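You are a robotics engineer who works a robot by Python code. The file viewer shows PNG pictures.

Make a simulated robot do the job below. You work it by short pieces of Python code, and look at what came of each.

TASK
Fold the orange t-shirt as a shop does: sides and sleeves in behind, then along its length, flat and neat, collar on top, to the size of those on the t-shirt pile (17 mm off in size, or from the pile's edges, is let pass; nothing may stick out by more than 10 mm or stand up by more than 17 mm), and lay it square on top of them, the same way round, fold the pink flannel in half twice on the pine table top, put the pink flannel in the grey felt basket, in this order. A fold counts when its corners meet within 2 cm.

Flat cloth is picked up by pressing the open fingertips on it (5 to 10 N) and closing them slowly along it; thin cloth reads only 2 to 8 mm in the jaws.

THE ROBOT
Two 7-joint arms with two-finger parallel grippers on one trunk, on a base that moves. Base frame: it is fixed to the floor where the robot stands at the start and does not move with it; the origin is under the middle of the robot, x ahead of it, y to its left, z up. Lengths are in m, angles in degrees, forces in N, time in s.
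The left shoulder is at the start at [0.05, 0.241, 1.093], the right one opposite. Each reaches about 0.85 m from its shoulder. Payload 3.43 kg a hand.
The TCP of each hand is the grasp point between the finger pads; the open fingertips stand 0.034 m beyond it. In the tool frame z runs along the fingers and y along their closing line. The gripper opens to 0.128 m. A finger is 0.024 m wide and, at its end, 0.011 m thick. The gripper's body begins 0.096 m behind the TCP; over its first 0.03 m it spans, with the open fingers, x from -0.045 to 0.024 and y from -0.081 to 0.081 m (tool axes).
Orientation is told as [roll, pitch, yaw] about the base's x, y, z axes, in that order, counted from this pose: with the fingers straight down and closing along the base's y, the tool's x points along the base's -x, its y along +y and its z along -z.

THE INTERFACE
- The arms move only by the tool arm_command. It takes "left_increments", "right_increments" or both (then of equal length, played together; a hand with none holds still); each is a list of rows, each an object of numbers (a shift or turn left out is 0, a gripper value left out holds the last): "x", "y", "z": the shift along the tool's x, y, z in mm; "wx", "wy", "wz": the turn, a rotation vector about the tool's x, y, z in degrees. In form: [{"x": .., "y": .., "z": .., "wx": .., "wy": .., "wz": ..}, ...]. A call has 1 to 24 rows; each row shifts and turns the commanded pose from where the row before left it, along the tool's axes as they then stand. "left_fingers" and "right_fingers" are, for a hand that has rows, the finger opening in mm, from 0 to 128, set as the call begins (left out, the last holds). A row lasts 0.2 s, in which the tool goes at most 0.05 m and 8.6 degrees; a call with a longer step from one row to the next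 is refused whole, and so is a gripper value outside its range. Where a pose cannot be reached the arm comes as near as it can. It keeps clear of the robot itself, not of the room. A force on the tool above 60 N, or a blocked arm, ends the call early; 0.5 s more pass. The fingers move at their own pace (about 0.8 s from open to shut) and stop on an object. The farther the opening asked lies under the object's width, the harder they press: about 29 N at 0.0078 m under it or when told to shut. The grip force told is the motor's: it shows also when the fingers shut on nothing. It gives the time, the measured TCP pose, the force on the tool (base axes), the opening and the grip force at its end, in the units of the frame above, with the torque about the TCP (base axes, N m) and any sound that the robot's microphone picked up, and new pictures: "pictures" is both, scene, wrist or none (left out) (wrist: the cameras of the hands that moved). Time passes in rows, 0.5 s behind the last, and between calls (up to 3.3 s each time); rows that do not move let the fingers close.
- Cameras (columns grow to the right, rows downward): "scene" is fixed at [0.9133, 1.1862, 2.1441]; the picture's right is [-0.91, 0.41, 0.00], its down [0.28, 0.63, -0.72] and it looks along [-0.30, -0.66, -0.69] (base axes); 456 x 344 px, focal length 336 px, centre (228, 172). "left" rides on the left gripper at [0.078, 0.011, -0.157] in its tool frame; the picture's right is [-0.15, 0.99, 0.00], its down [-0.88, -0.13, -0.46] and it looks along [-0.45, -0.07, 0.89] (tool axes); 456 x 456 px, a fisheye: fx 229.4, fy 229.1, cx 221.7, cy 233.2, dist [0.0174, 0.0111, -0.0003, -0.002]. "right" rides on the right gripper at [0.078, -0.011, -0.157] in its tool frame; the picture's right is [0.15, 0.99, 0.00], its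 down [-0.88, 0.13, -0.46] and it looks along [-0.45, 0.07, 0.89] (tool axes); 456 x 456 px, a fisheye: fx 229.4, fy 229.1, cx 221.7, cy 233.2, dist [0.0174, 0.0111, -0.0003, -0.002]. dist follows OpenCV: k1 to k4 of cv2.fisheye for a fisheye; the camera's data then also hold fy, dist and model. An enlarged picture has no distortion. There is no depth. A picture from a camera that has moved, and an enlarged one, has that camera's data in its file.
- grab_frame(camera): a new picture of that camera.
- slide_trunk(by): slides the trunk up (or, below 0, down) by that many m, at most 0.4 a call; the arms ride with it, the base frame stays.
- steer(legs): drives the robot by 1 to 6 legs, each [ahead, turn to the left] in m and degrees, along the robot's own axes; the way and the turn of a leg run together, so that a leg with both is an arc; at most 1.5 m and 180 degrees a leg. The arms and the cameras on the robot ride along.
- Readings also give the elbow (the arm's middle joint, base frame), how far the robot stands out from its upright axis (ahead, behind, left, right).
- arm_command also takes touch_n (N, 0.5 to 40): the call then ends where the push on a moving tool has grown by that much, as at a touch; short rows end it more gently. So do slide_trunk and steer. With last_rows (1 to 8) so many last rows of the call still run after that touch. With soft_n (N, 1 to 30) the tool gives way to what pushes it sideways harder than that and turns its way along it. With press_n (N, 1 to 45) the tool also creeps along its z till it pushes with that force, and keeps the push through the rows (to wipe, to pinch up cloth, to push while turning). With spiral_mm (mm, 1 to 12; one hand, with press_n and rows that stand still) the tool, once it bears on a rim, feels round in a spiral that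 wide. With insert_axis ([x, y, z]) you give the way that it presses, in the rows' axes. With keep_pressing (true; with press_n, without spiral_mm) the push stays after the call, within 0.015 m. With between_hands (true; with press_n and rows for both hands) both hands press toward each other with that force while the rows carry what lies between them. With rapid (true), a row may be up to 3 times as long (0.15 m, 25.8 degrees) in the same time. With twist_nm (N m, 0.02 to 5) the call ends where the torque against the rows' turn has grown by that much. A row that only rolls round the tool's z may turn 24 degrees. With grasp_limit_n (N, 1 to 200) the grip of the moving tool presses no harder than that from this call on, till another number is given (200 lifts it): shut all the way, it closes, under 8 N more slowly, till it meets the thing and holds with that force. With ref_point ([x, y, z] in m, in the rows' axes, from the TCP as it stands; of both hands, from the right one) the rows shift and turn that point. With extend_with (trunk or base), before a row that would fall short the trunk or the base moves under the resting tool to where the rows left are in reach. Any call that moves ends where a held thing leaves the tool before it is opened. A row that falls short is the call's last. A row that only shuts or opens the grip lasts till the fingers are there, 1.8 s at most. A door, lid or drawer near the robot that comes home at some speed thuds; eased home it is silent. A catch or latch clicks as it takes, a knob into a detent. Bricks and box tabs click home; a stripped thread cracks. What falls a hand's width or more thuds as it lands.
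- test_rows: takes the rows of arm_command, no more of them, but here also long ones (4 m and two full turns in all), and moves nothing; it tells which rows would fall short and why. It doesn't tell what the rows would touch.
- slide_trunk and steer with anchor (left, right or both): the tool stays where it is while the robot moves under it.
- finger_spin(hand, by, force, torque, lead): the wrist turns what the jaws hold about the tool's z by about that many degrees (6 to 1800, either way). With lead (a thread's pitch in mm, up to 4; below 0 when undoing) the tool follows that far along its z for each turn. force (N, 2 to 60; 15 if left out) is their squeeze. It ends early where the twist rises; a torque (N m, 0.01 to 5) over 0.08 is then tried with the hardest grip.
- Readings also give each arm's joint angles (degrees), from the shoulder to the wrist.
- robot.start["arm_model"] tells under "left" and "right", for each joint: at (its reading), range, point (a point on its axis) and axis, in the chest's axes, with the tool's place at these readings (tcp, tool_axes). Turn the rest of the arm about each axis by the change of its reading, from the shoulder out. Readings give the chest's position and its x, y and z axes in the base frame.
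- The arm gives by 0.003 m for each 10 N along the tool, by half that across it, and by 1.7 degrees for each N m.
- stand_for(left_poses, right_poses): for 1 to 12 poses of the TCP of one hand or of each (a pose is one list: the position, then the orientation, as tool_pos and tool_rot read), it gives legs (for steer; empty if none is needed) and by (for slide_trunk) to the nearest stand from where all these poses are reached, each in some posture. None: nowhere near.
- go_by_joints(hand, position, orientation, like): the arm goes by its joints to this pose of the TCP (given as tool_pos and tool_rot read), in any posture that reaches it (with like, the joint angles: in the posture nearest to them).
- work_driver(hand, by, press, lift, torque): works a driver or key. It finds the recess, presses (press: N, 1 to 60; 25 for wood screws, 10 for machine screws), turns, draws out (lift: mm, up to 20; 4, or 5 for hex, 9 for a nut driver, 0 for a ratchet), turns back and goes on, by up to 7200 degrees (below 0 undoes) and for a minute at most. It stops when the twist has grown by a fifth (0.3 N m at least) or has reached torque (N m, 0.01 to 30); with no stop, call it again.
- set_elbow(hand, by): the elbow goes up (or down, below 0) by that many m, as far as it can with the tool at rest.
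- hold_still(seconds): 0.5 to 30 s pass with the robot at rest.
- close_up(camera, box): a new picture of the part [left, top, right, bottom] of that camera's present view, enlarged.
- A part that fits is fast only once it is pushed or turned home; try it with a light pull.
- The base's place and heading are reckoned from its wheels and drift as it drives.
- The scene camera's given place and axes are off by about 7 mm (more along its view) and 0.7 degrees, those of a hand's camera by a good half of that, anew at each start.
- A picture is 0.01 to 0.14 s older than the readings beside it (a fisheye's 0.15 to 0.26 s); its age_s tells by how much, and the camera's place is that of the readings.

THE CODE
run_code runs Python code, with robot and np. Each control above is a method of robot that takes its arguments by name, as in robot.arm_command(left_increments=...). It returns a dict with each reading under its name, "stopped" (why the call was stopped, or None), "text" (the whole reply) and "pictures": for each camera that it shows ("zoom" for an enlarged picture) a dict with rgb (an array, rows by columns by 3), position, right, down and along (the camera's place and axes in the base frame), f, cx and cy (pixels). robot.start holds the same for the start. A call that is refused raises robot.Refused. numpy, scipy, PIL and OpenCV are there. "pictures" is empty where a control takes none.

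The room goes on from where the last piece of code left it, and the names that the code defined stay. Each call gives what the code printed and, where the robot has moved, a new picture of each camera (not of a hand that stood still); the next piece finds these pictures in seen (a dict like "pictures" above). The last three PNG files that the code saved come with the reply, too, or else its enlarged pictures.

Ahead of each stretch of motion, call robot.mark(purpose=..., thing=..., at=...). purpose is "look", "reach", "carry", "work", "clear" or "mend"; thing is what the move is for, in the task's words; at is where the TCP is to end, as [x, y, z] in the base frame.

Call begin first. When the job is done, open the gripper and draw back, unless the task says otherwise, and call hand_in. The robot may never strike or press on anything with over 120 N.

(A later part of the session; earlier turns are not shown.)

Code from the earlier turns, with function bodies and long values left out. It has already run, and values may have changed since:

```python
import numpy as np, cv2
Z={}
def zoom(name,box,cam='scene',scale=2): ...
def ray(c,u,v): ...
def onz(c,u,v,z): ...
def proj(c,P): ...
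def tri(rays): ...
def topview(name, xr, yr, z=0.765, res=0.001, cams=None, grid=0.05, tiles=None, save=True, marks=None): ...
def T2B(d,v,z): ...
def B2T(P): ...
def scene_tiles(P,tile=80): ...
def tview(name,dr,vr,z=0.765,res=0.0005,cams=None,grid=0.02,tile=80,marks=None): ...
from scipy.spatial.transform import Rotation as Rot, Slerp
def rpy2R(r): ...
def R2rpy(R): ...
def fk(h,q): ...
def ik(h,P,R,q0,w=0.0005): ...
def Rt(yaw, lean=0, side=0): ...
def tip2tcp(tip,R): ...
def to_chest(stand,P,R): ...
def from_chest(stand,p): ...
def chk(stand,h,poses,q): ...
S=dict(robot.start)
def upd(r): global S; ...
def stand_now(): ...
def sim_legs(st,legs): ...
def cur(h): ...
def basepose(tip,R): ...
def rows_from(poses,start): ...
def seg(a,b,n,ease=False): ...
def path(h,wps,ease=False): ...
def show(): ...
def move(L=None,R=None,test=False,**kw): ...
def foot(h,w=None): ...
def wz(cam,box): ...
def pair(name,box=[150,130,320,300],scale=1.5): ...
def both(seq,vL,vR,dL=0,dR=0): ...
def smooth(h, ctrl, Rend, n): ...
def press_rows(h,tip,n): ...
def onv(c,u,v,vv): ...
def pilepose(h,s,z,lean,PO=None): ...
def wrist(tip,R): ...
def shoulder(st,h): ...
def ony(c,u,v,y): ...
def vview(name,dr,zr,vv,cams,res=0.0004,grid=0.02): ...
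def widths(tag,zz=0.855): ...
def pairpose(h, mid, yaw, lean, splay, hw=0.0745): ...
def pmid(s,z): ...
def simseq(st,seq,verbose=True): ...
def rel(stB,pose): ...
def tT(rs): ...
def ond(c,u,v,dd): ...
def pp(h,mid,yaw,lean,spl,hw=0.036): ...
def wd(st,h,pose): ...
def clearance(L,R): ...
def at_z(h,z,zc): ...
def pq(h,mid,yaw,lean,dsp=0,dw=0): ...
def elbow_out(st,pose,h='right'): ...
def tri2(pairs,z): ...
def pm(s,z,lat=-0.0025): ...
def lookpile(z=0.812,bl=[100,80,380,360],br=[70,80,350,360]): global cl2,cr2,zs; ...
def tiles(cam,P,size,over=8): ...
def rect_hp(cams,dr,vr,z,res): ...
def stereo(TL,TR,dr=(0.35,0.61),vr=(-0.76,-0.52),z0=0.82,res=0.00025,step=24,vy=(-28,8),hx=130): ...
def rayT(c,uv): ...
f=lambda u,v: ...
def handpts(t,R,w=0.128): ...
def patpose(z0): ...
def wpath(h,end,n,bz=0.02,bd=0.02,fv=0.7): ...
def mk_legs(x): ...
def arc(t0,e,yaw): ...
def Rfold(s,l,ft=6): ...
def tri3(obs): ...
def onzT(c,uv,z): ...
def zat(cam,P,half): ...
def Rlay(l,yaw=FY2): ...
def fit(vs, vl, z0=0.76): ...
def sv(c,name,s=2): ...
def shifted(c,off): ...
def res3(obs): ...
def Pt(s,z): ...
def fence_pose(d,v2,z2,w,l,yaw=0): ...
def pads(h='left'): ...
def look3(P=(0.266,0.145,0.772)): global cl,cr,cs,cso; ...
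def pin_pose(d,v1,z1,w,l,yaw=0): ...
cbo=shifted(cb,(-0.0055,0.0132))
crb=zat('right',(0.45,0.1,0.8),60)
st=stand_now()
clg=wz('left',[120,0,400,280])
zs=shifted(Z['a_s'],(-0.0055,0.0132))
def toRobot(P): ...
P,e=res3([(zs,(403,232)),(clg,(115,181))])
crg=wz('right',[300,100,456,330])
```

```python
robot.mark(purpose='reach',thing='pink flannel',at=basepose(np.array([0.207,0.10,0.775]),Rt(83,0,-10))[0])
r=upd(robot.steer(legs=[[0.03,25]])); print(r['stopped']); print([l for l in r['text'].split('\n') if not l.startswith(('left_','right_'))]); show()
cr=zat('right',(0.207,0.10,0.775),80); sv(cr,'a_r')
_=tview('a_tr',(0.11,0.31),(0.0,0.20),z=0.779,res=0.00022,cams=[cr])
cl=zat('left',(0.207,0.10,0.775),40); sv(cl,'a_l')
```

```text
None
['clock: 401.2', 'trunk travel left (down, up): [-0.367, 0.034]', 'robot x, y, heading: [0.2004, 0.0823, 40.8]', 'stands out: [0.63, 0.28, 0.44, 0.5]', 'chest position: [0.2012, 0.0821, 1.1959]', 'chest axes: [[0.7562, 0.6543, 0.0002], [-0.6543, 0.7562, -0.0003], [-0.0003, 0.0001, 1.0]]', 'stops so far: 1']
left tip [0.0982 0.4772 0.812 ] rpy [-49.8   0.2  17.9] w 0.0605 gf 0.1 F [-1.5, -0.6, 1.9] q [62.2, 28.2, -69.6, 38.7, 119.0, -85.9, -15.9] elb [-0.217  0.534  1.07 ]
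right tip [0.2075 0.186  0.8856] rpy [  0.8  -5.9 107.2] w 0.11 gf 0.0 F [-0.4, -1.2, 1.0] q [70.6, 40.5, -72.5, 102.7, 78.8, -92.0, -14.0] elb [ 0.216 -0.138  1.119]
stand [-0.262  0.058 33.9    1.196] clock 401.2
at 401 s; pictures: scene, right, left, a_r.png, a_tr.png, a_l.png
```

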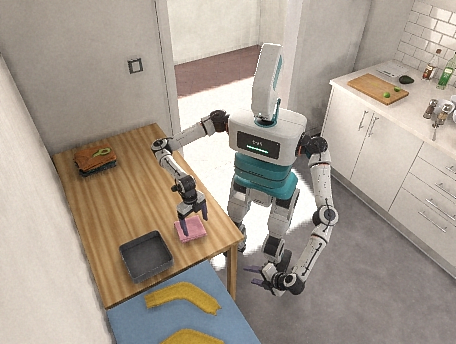

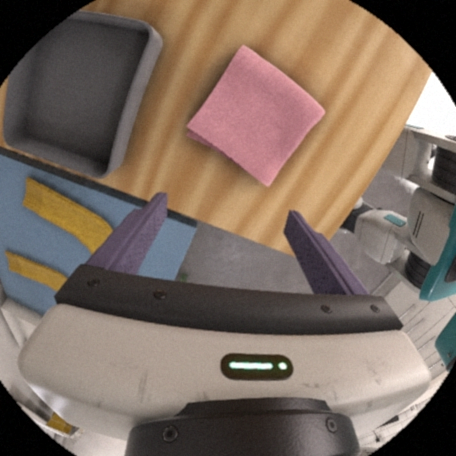

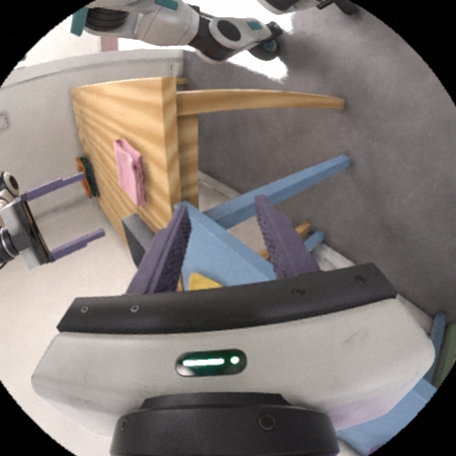

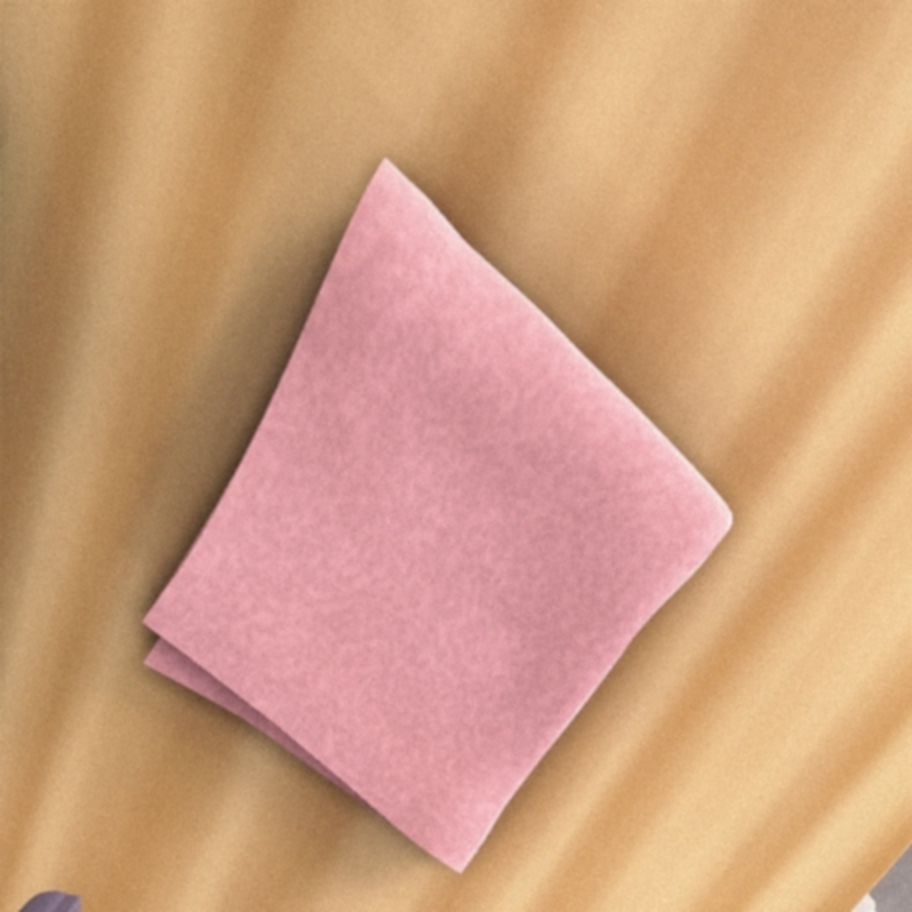

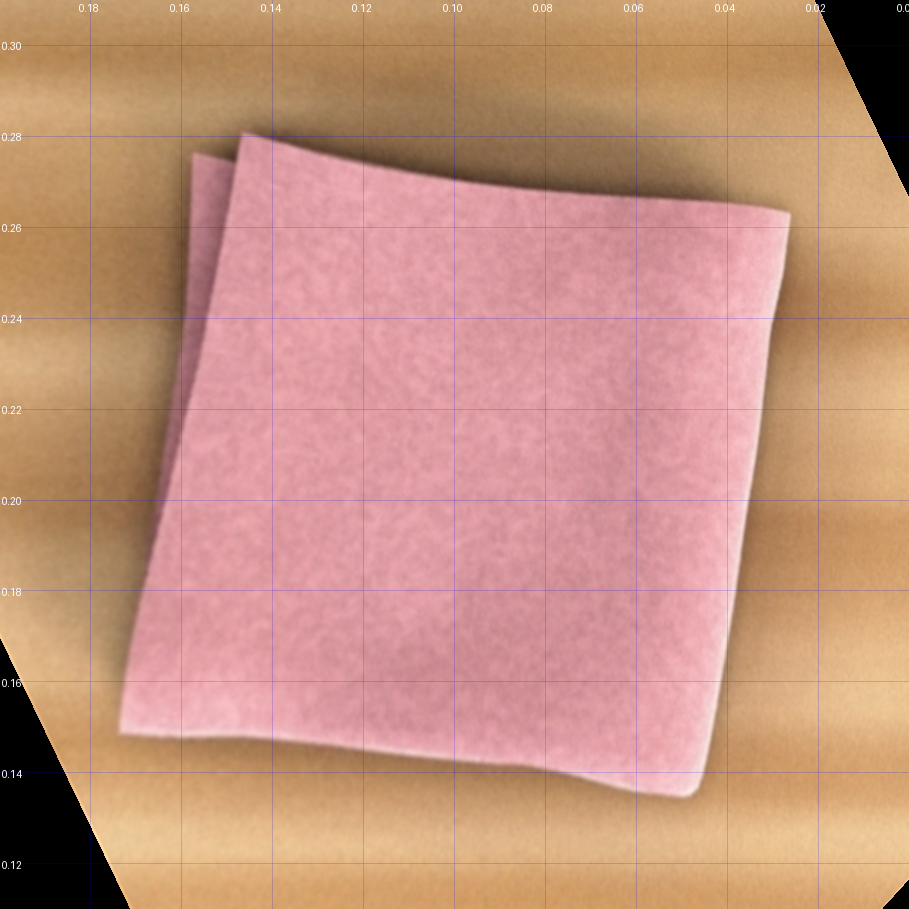

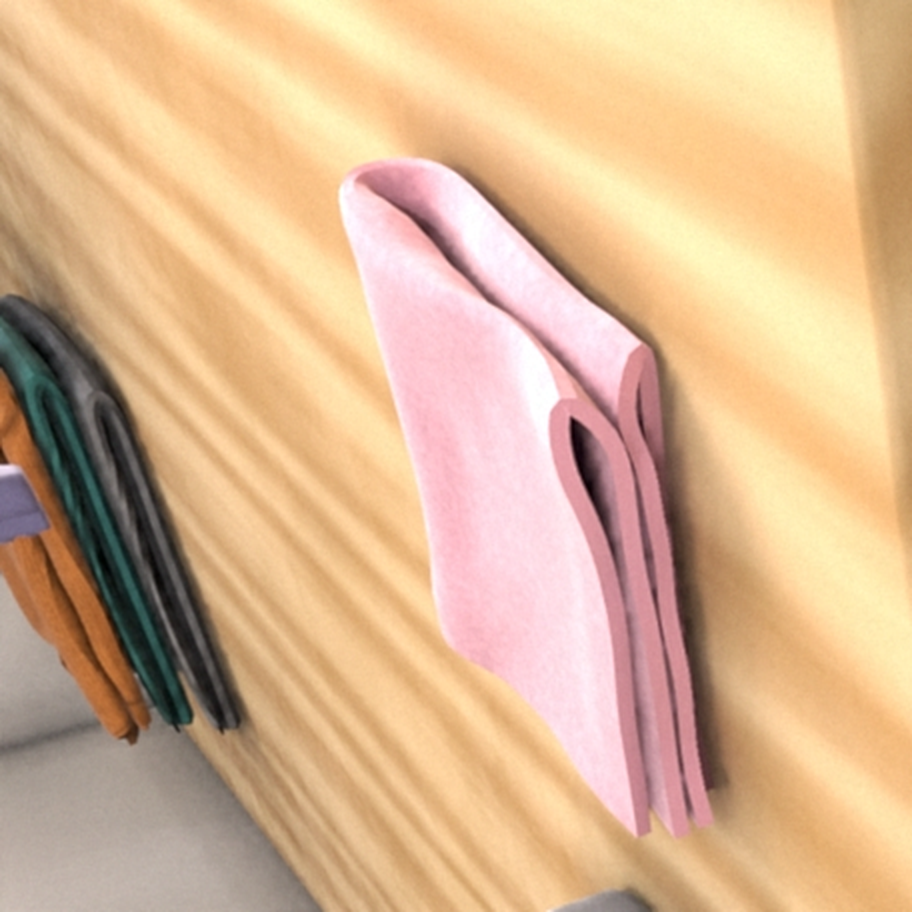

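```python
cl6=zat('left',(0.272,0.155,0.77),10); sv(cl6,'a_l')
crb=zat('right',(0.43,0.14,0.80),95); _=tview('a_tb',(0.32,0.60),(0.0,0.28),z=0.816,res=0.00032,cams=[crb])
cr6=zat('right',(0.272,0.15,0.777),20); sv(cr6,'a_r')
```

```text
at 401 s; pictures: a_l.png, a_tb.png, a_r.png
```

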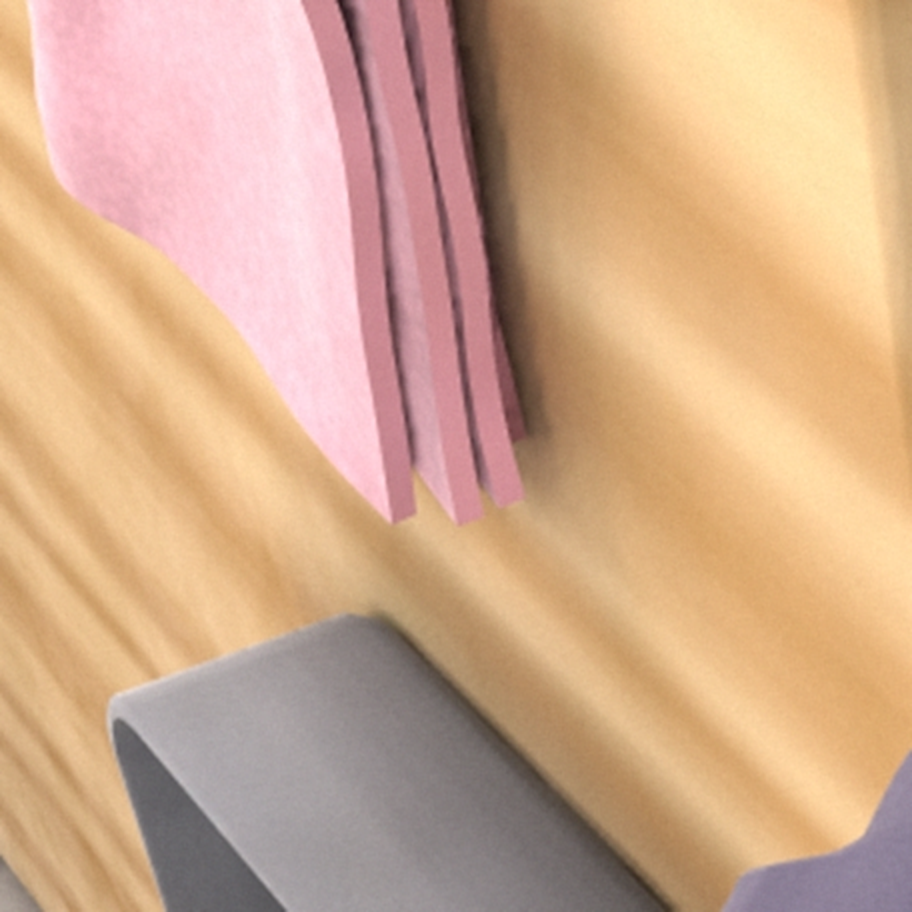

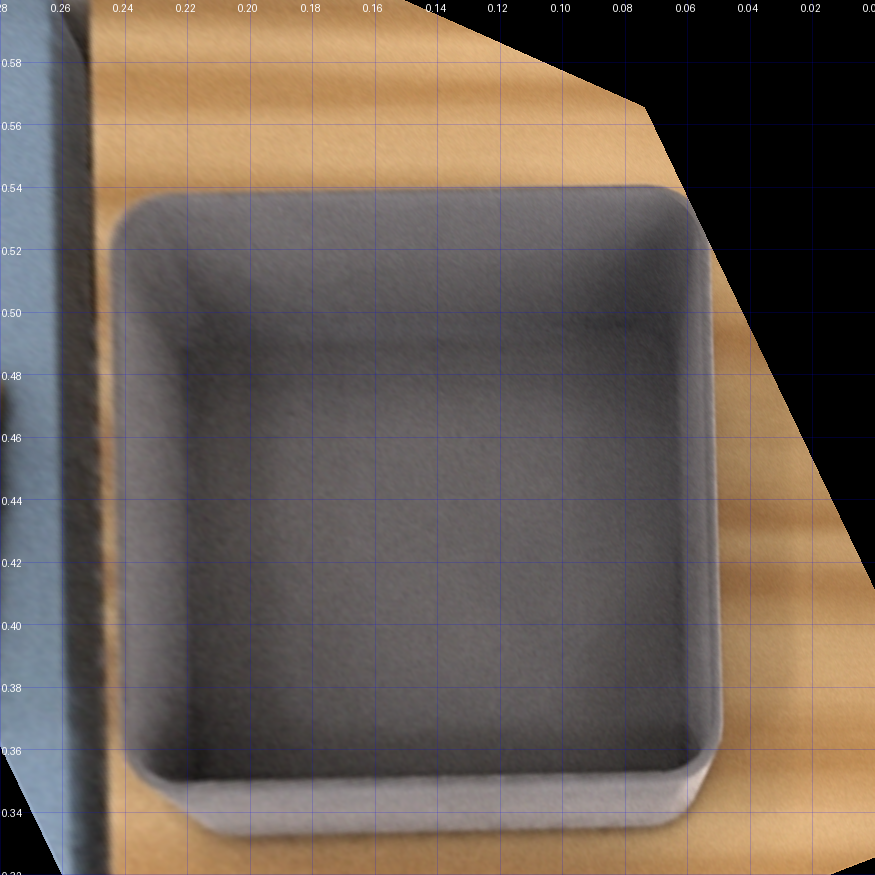

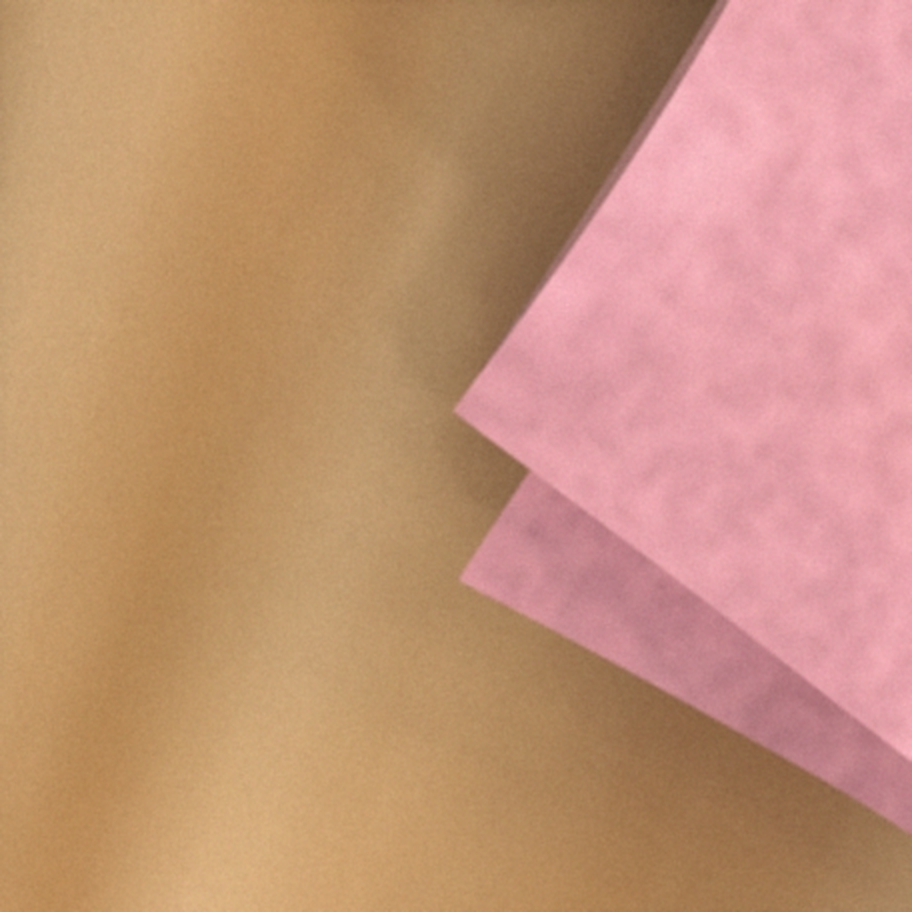

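```python
A,e=res3([(cr6,(453,409)),(cl6,(394,525))]); B,e2=res3([(cr6,(459,579)),(cl6,(459,527))]); print(A,e,B,e2)
for dzc in (0.0055,0.006,0.0065):
    C=onzT(cl6,(499,509),B[2]-dzc); Cb=onzT(cl6,(525,498),B[2]-dzc-0.0033)
    for dzd in (0.005,0.0055,0.006):
        Db=onzT(cl6,(526,437),Cb[2]-dzd); D=C+(Db-Cb)
        print(dzc,dzd,np.round(C,4),np.round(D,4),'AC',round(np.linalg.norm(A-C)*1e3,1),'AD',round(np.linalg.norm(A-D)*1e3,1),'CD',np.round((C-D)*1e3,1))
Rpick=Rot.from_euler('z',-6.5,degrees=True).as_matrix()@Rt(90,0,-10)
pick=np.array([0.2062,0.103,0.7755])
Lr=smooth('right',[(0.207,0.13,0.87),(0.2062,0.103,0.84),pick+np.array([0,0,0.026])],Rpick,8)
move(None,Lr,test=True)
Rplace=Rt(180,10,0); place=np.array([0.452,0.140,0.778])
print(wd(stand_now(),'right',(place,Rplace)), robot.stand_for(right_poses=[sum(basepose(place,Rplace),[])])['text'])
print(clearance([cur('left')]*len(Lr),Lr))
```

```text
[0.2814 0.1465 0.7801] [0.0005 0.0005] [0.2772 0.1587 0.7745] [0.0005 0.0005]
0.0055 0.005 [0.2752 0.1616 0.769 ] [0.2704 0.1535 0.764 ] AC 19.7 AD 20.7 CD [4.8 8.1 5. ]
0.0055 0.0055 [0.2752 0.1616 0.769 ] [0.2712 0.1521 0.7635] AC 19.7 AD 20.3 CD [3.9 9.4 5.5]
0.0055 0.006 [0.2752 0.1616 0.769 ] [0.2721 0.1508 0.763 ] AC 19.7 AD 19.9 CD [ 3.  10.7  6. ]
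0.006 0.005 [0.2761 0.1602 0.7685] [0.2713 0.1521 0.7635] AC 18.7 AD 20.2 CD [4.8 8.1 5. ]
0.006 0.0055 [0.2761 0.1602 0.7685] [0.2721 0.1508 0.763 ] AC 18.7 AD 19.9 CD [4.  9.4 5.5]
0.006 0.006 [0.2761 0.1602 0.7685] [0.273  0.1495 0.7625] AC 18.7 AD 19.7 CD [ 3.1 10.7  6. ]
0.0065 0.005 [0.277  0.1588 0.768 ] [0.2722 0.1508 0.763 ] AC 17.8 AD 19.9 CD [4.9 8.1 5. ]
0.0065 0.0055 [0.277  0.1588 0.768 ] [0.273  0.1494 0.7625] AC 17.8 AD 19.7 CD [4.  9.4 5.5]
0.0065 0.006 [0.277  0.1588 0.768 ] [0.2739 0.1481 0.762 ] AC 17.8 AD 19.7 CD [ 3.1 10.7  6. ]
every row is in reach
0.5735000013618776 legs: [[0.0, 30.0]]
by: 0.0
[0.258, 0.271, 0.275, 0.27, 0.261, 0.251, 0.251, 0.249]
at 401 s; pictures: scene
```

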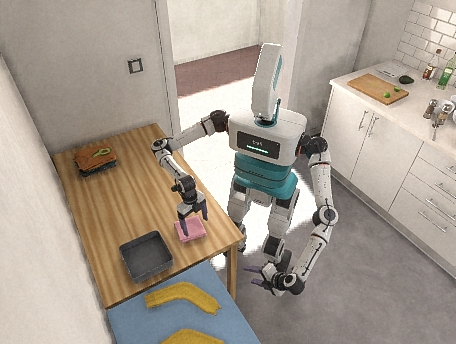

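```python
def Rz(a): return Rot.from_euler('z',a,degrees=True).as_matrix()
for tilt in (10,14):
  for yend in (90,75):
    Rb=Rt(90,0,-tilt)
    Rpick=Rz(-6.5)@Rb
    P=[(pick+np.array([0,0,0.05]),Rpick),(pick,Rpick),(pick+np.array([0,0,0.11]),Rpick)]
    for s in np.linspace(0.125,1,8):
        P.append((pick*(1-s)+place*s+np.array([0,0,0.11]),Rz(-6.5+(yend+6.5)*s)@Rb))
    P+= [(place+np.array([0,0,dz]),Rz(yend)@Rb) for dz in (0.06,0.03,0.0,-0.008)]
    print(tilt,yend,round(wd(stand_now(),'right',P[-1]),3)); move(None,P,test=True)
print(np.round(Rz(90)@Rt(90,0,-10)-Rt(180,10,0),3))
```

```text
10 90 0.576
every row is in reach
10 75 0.582
every row is in reach
14 90 0.561
every row is in reach
14 75 0.571
every row is in reach
[[ 0. -0.  0.]
 [-0.  0. -0.]
 [ 0. -0.  0.]]
at 401 s; pictures: scene
```

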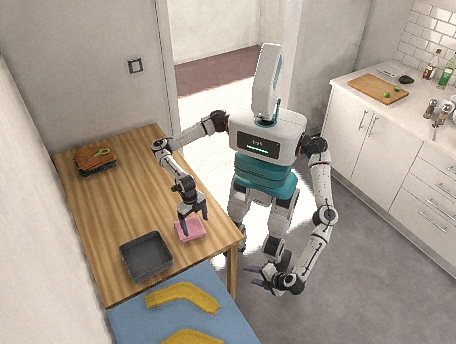

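```python
Rb=Rt(90,0,-10); Rpick=Rz(-6.5)@Rb
pick=np.array([0.2055,0.098,0.7745])
Lr=smooth('right',[(0.206,0.125,0.868),(0.2055,0.098,0.845),pick+np.array([0,0,0.028])],Rpick,8)
Lr+=seg(Lr[-1],(pick+np.array([0,0,0.004]),Rpick),4)
robot.mark(purpose='reach',thing='pink flannel',at=basepose(pick,Rpick)[0])
r=move(None,Lr,right_fingers=75)
r=upd(robot.arm_command(right_increments=press_rows('right',cur('right')[0]-np.array([0,0,0.002]),9),press_n=8)); print(r['stopped']); show()
cl=zat('left',(0.207,0.10,0.78),36); sv(cl,'a_l')
cr=zat('right',(0.207,0.10,0.775),100); sv(cr,'a_r')
```

```text
["right joints allow a turn about the tool's z of: [170.0, -180.0]", 'stops so far: 1']
left tip [0.0982 0.4774 0.812 ] rpy [-49.8   0.2  17.9] w 0.0605 gf 0.1 F [-1.5, -0.7, 1.8] q [62.1, 28.2, -69.6, 38.8, 119.0, -85.9, -15.9] elb [-0.218  0.534  1.07 ]
right tip [0.2059 0.0979 0.7787] rpy [ 0.  10.  83.7] w 0.0749 gf 0.6 F [-0.7, -0.6, 1.3] q [61.3, 41.9, -80.2, 100.4, 68.8, -94.3, 8.1] elb [ 0.202 -0.154  1.082]
stand [-0.262  0.058 33.9    1.196] clock 404.0
None
left tip [0.0979 0.4774 0.8122] rpy [-49.8   0.2  17.9] w 0.0605 gf 0.1 F [-1.5, -0.7, 1.8] q [62.1, 28.2, -69.6, 38.7, 119.0, -85.9, -15.9] elb [-0.218  0.534  1.07 ]
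right tip [0.2058 0.0977 0.774 ] rpy [-0.2  9.9 83.7] w 0.0749 gf 1.0 F [1.8, 0.0, 8.7] q [60.8, 41.8, -80.3, 100.1, 68.2, -93.6, 8.0] elb [ 0.201 -0.154  1.08 ]
stand [-0.262  0.058 33.9    1.196] clock 406.1
at 406 s; pictures: scene, right, a_l.png, a_r.png
```

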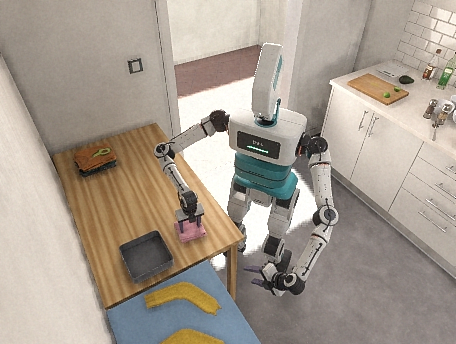

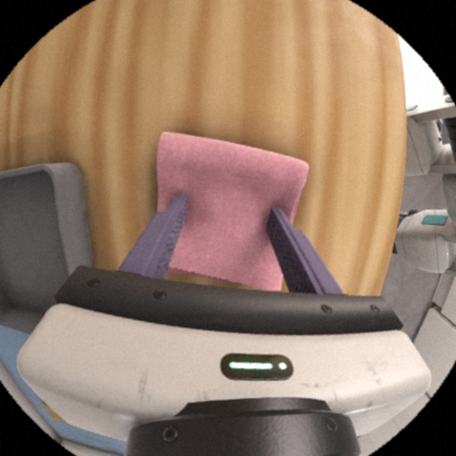

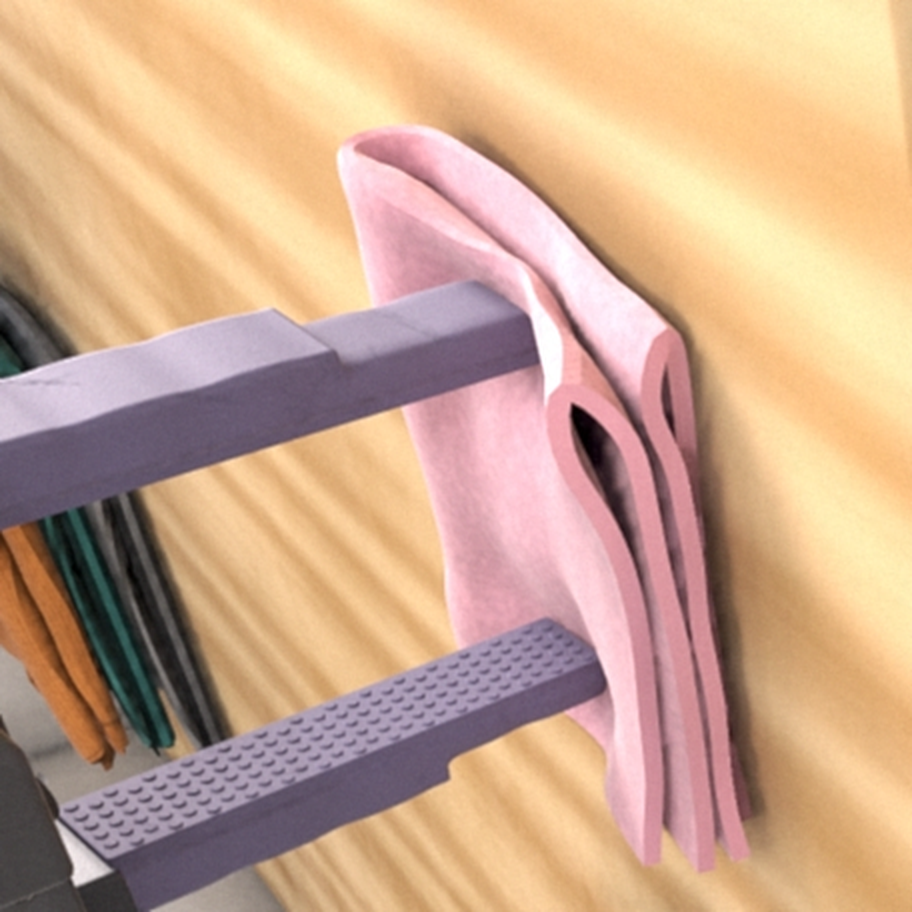

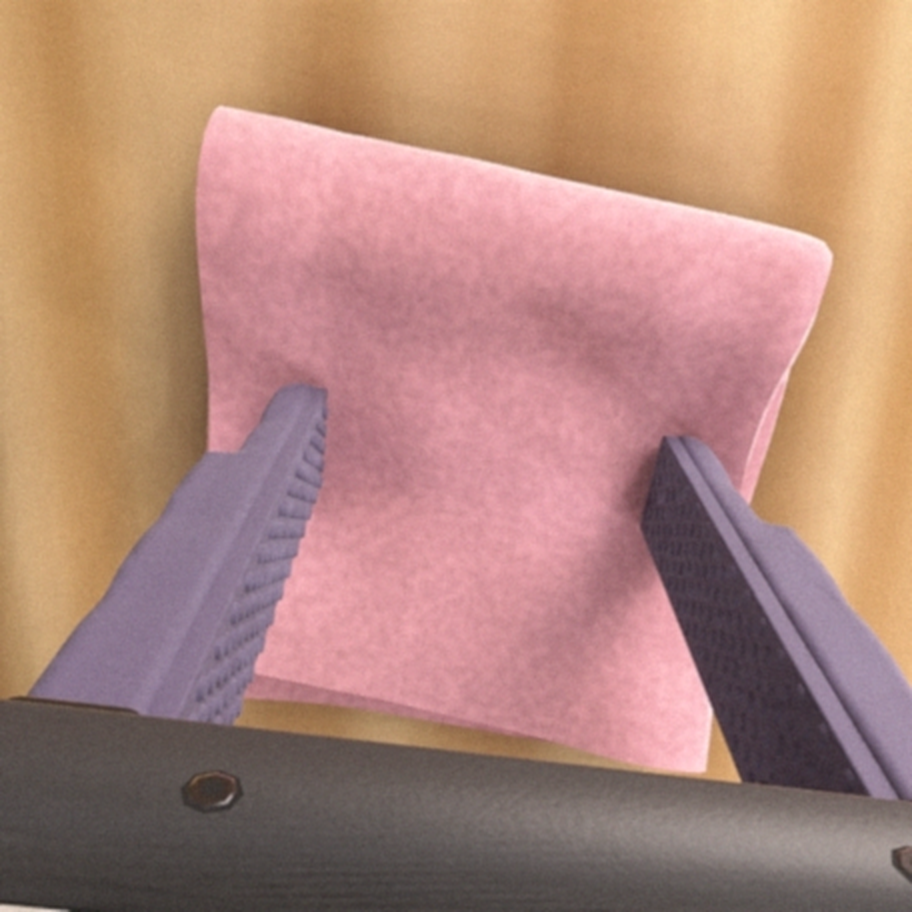

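```python
r=upd(robot.arm_command(right_increments=[dict(x=0)]*9,press_n=8,right_fingers=0,grasp_limit_n=7.5)); print(r['stopped']); show()
cl=zat('left',(0.207,0.10,0.785),36); sv(cl,'a_l')
cr=zat('right',(0.207,0.10,0.775),100); sv(cr,'a_r')
cs=zat('scene',(0.207,0.10,0.785),22); sv(cs,'a_s')
```

```text
None
left tip [0.0979 0.4774 0.8122] rpy [-49.8   0.2  17.9] w 0.0605 gf 0.0 F [-1.5, -0.5, 2.0] q [62.2, 28.2, -69.6, 38.8, 119.0, -85.9, -15.9] elb [-0.218  0.534  1.07 ]
right tip [0.2058 0.0977 0.7746] rpy [-0.4  9.7 83.7] w 0.0286 gf 4.6 F [-0.1, 0.6, 7.9] q [60.7, 42.0, -80.1, 100.5, 68.0, -93.7, 8.1] elb [ 0.201 -0.155  1.08 ]
stand [-0.262  0.058 33.9    1.196] clock 412.1
at 412 s; pictures: scene, right, a_l.png, a_r.png, a_s.png
```

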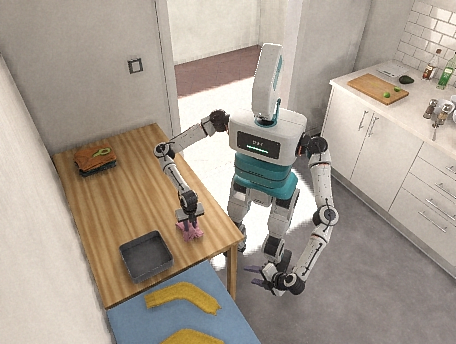

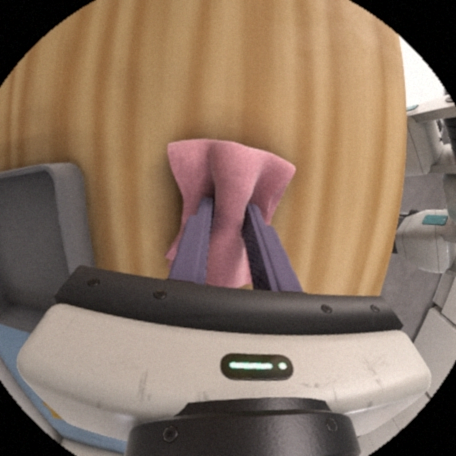

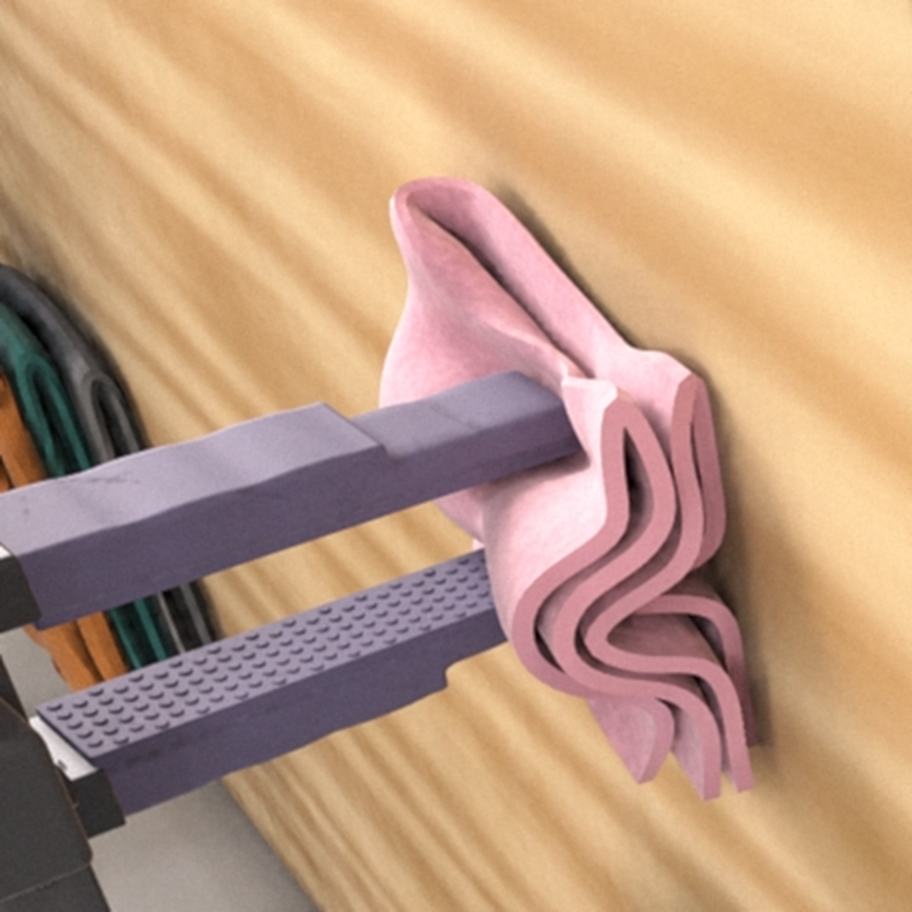

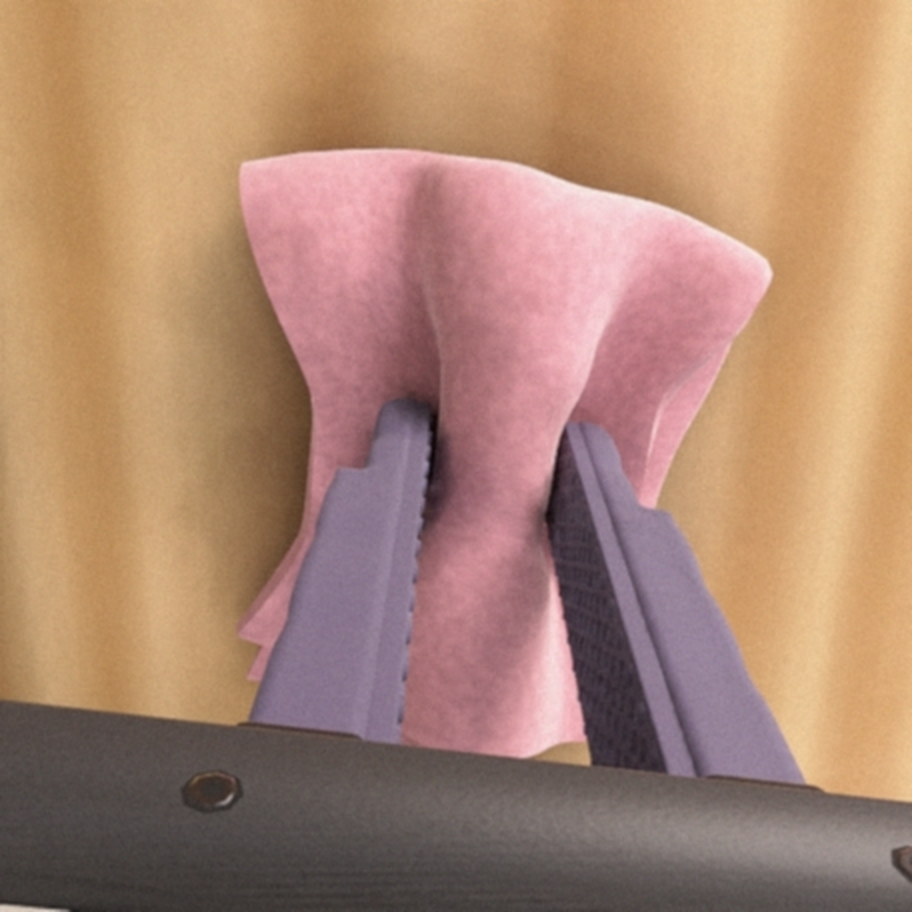

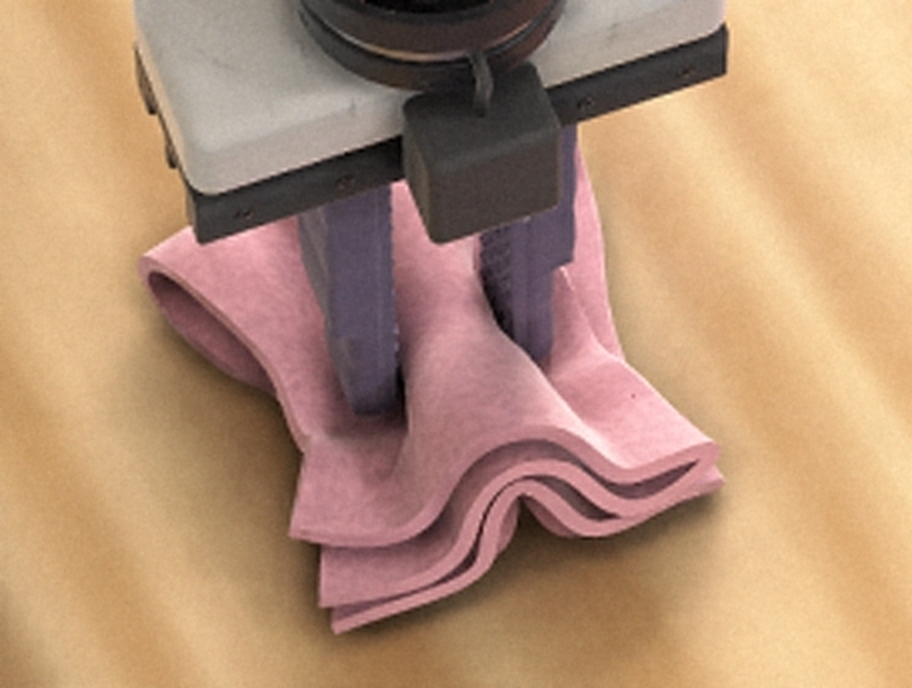

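```python
place=np.array([0.454,0.140,0.778]); Rplace=Rz(90)@Rb
t0,R0c=cur('right')
Lr=path('right',[(t0+np.array([0,0,0.001]),Rpick,1),(t0+np.array([0,0,0.012]),Rpick,2),(t0+np.array([0.004,0,0.088]),Rpick,5)])
robot.mark(purpose='carry',thing='pink flannel',at=basepose(place,Rplace)[0])
r=move(None,Lr,right_fingers=0,grasp_limit_n=12)
Pn=cur('right')[0]
cl=zat('left',tuple(Pn),36); sv(cl,'a_l')
cr=zat('right',tuple(Pn),100); sv(cr,'a_r')
cs=zat('scene',tuple(Pn),22); sv(cs,'a_s')
```

```text
["right joints allow a turn about the tool's z of: [160.0, -180.0]", 'stops so far: 1']
left tip [0.0983 0.4774 0.812 ] rpy [-49.8   0.2  17.9] w 0.0605 gf 0.0 F [-1.4, -0.6, 2.0] q [62.2, 28.2, -69.6, 38.8, 119.0, -85.9, -15.8] elb [-0.218  0.534  1.07 ]
right tip [0.21   0.0965 0.8597] rpy [ 0.3 10.2 83.4] w 0.0214 gf 9.9 F [0.0, 0.7, -0.3] q [67.7, 43.6, -74.4, 105.0, 76.4, -103.9, 9.6] elb [ 0.212 -0.156  1.111]
stand [-0.262  0.058 33.9    1.196] clock 414.2
at 414 s; pictures: scene, right, a_l.png, a_r.png, a_s.png
```

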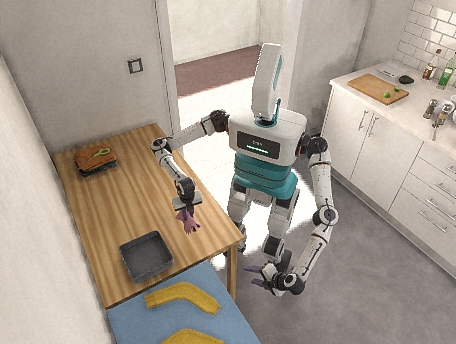

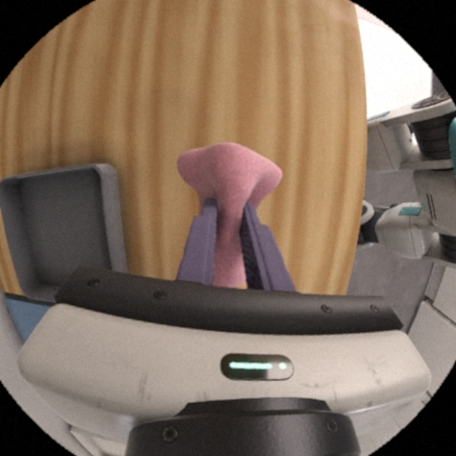

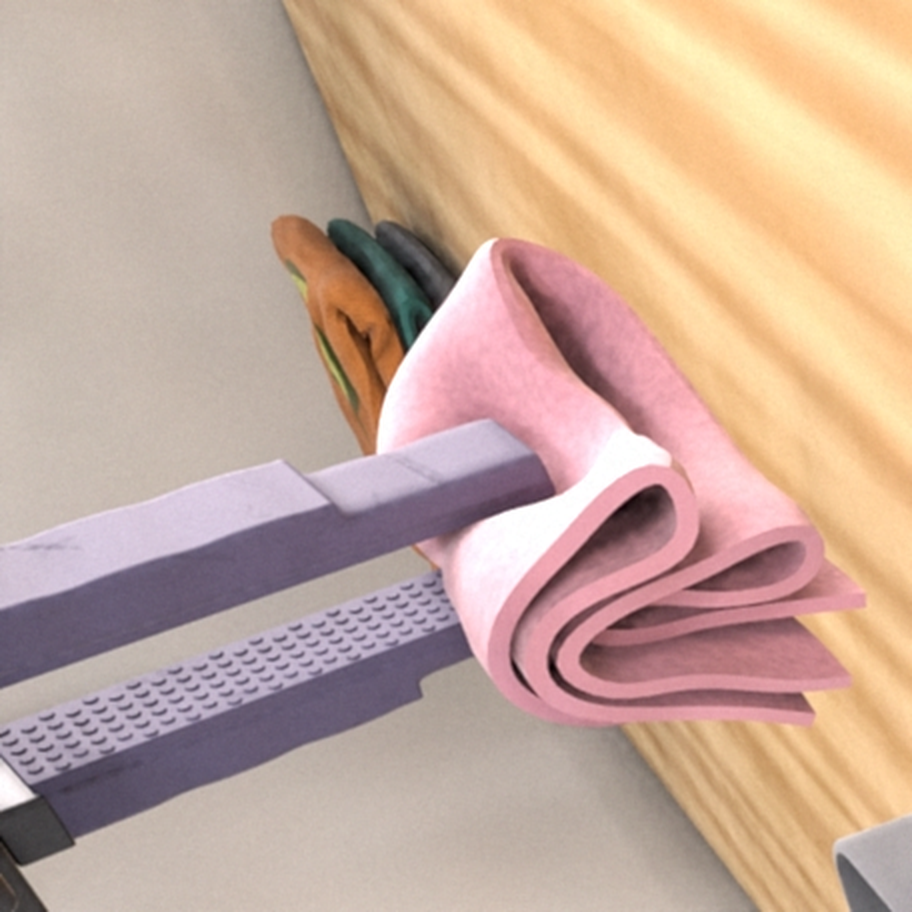

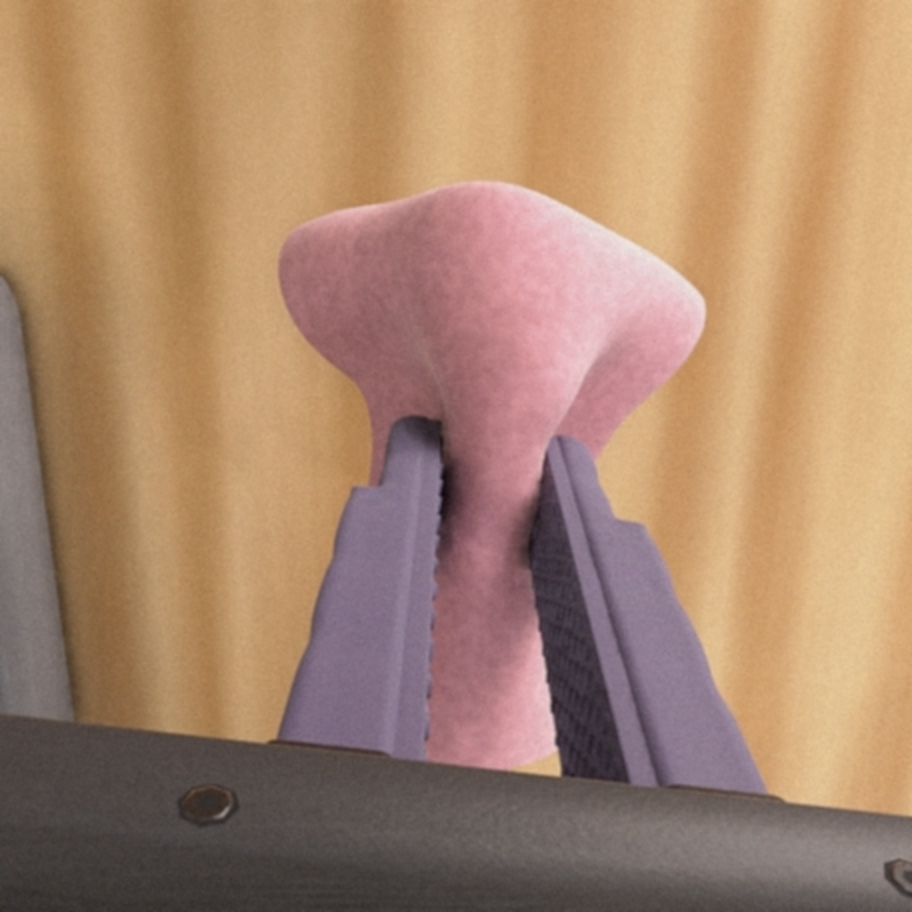

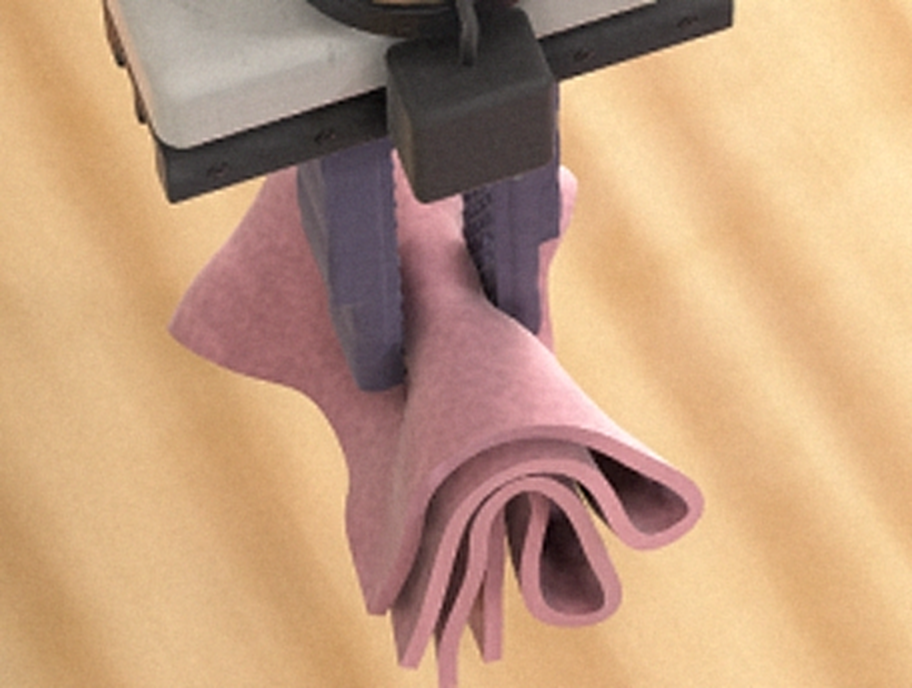

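```python
cs=zat('scene',tuple(Pn+np.array([0,0.03,-0.03])),22); sv(cs,'a_s'); cso=shifted(cs,(-0.0055,0.0115))
def loc(P):
    q=Rz(6.5)@(np.array(P)-Pn); return np.round(q*1000,1)
cl=zat('left',tuple(Pn+np.array([0,0.03,-0.02])),28); sv(cl,'a_l')
print(Pn, cl['position'], B2T(np.array(cl['position'])))
```

```text
[0.20997769 0.09651492 0.85973781] [0.3733739  0.6465885  0.92781829] [-0.02225122  0.59704952  0.92781829]
at 414 s; pictures: a_s.png, a_l.png
```

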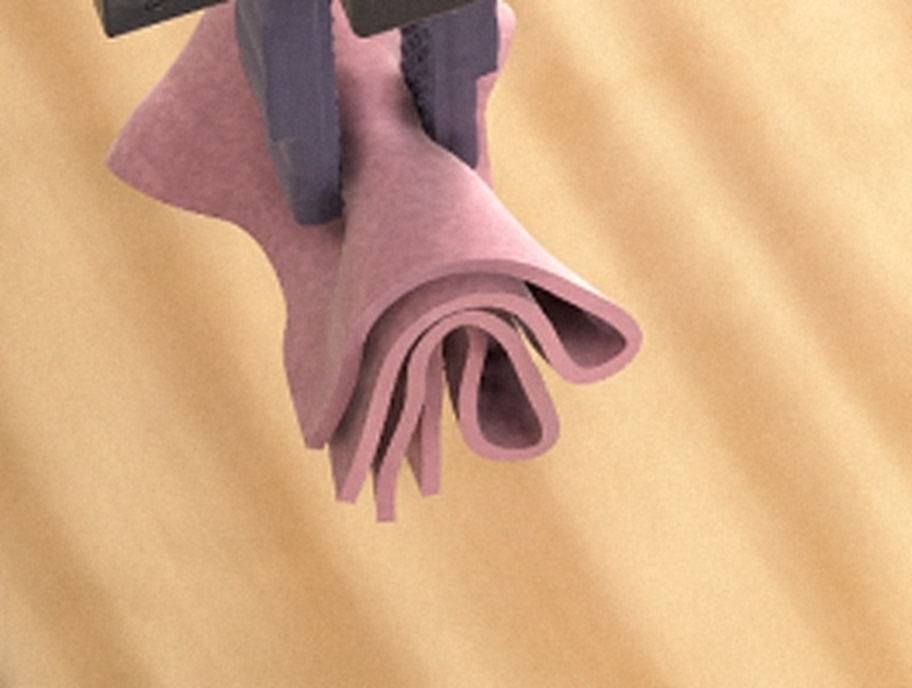

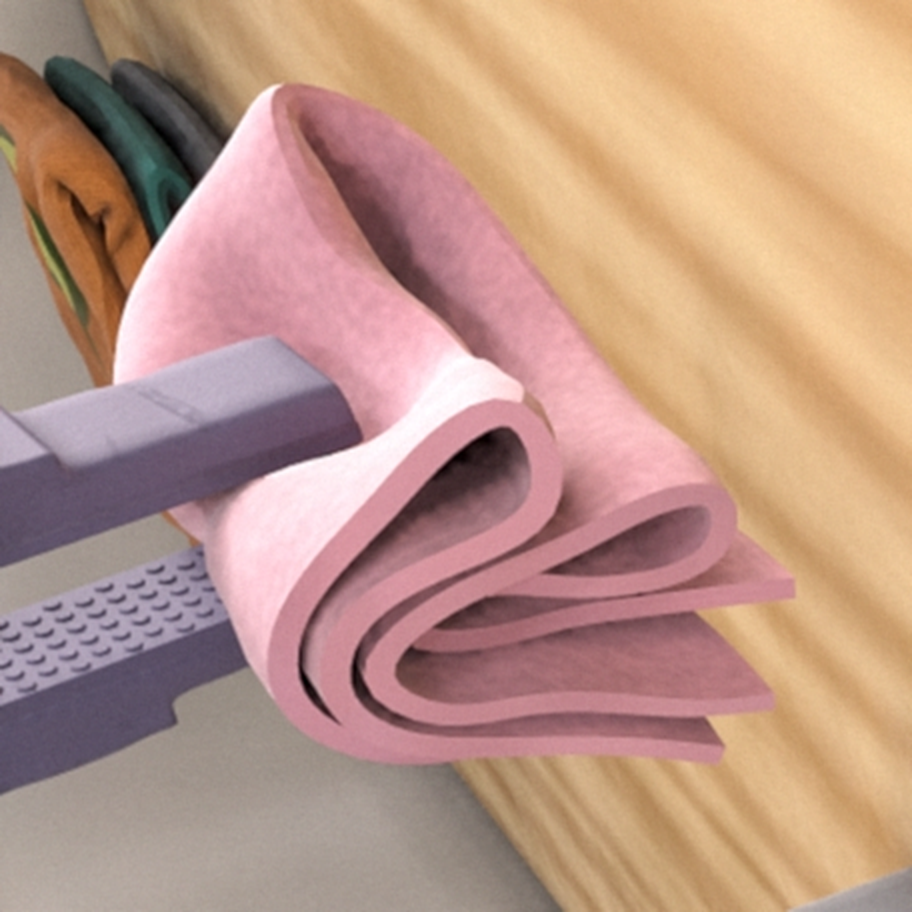

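```python
for n,a,b in [('D corner',(795,588),(430,496)),('C corner',(775,699),(386,521)),('B corner',(724,752),(346,502)),('low tube nose',(736,530),(520,457)),('top tube nose',(555,450),(620,375)),('C apex',(385,680),(462,316)),('A apex',(285,660),(470,268))]:
    P,e=res3([(cl,a),(cso,b)]); print(n,P,e,loc(P))
```

```text
D corner [0.2245 0.1538 0.806 ] [0.0009 0.0009] [  7.9  58.6 -53.7]
C corner [0.2393 0.1623 0.8166] [0.001 0.001] [ 21.7  68.7 -43.1]
B corner [0.2475 0.1601 0.827 ] [0.0012 0.0012] [ 30.1  67.4 -32.7]
low tube nose [0.2052 0.1626 0.8161] [0.002 0.002] [-12.2  65.1 -43.6]
top tube nose [0.1811 0.17   0.8405] [0.0011 0.0011] [-37.   69.7 -19.2]
C apex [0.2149 0.161  0.8739] [0.002 0.002] [-2.4 64.6 14.2]
A apex [0.2097 0.1572 0.8852] [0.0012 0.0012] [-7.1 60.3 25.5]
at 414 s; pictures: none, as the robot has not moved
```

```python
t0,R0c=cur('right')
place=np.array([0.452,0.142,0.787])
ctrl=[t0,np.array([0.222,0.098,0.915]),np.array([0.33,0.12,0.91]),np.array([0.452,0.152,0.925]),np.array([0.452,0.152,0.885])]
def bez(P,s):
    Q=P
    while len(Q)>1: Q=[Q[k]*(1-s)+Q[k+1]*s for k in range(len(Q)-1)]
    return Q[0]
wts=np.array([0.4,0.8]+[1]*10+[0.8,0.4]); ang=-6.5+96.5*np.cumsum(wts)/wts.sum()
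N=15; Lr=[]
for i in range(1,N+1):
    s=i/N; s=0.6*s+0.4*(0.5-0.5*np.cos(np.pi*s))
    Lr.append((bez(ctrl,s),Rz(ang[min(i-1,13)])@Rb))
Lr+=seg(Lr[-1],(np.array([0.452,0.152,0.828]),Rplace),6)
for t,R in Lr: print(np.round(t,3),end=' ')
move(None,Lr,test=True)
```

```text
[0.213 0.097 0.869] [0.22  0.098 0.878] [0.231 0.1   0.887] [0.246 0.104 0.895] [0.267 0.108 0.901] [0.292 0.113 0.906] [0.319 0.12  0.909] [0.348 0.126 0.911] [0.376 0.133 0.911] [0.4   0.139 0.91 ] [0.421 0.144 0.907] [0.436 0.148 0.903] [0.446 0.15  0.898] [0.451 0.152 0.891] [0.452 0.152 0.885] [0.452 0.152 0.876] [0.452 0.152 0.866] [0.452 0.152 0.856] [0.452 0.152 0.847] [0.452 0.152 0.837] [0.452 0.152 0.828] every row is in reach
at 414 s; pictures: scene
```

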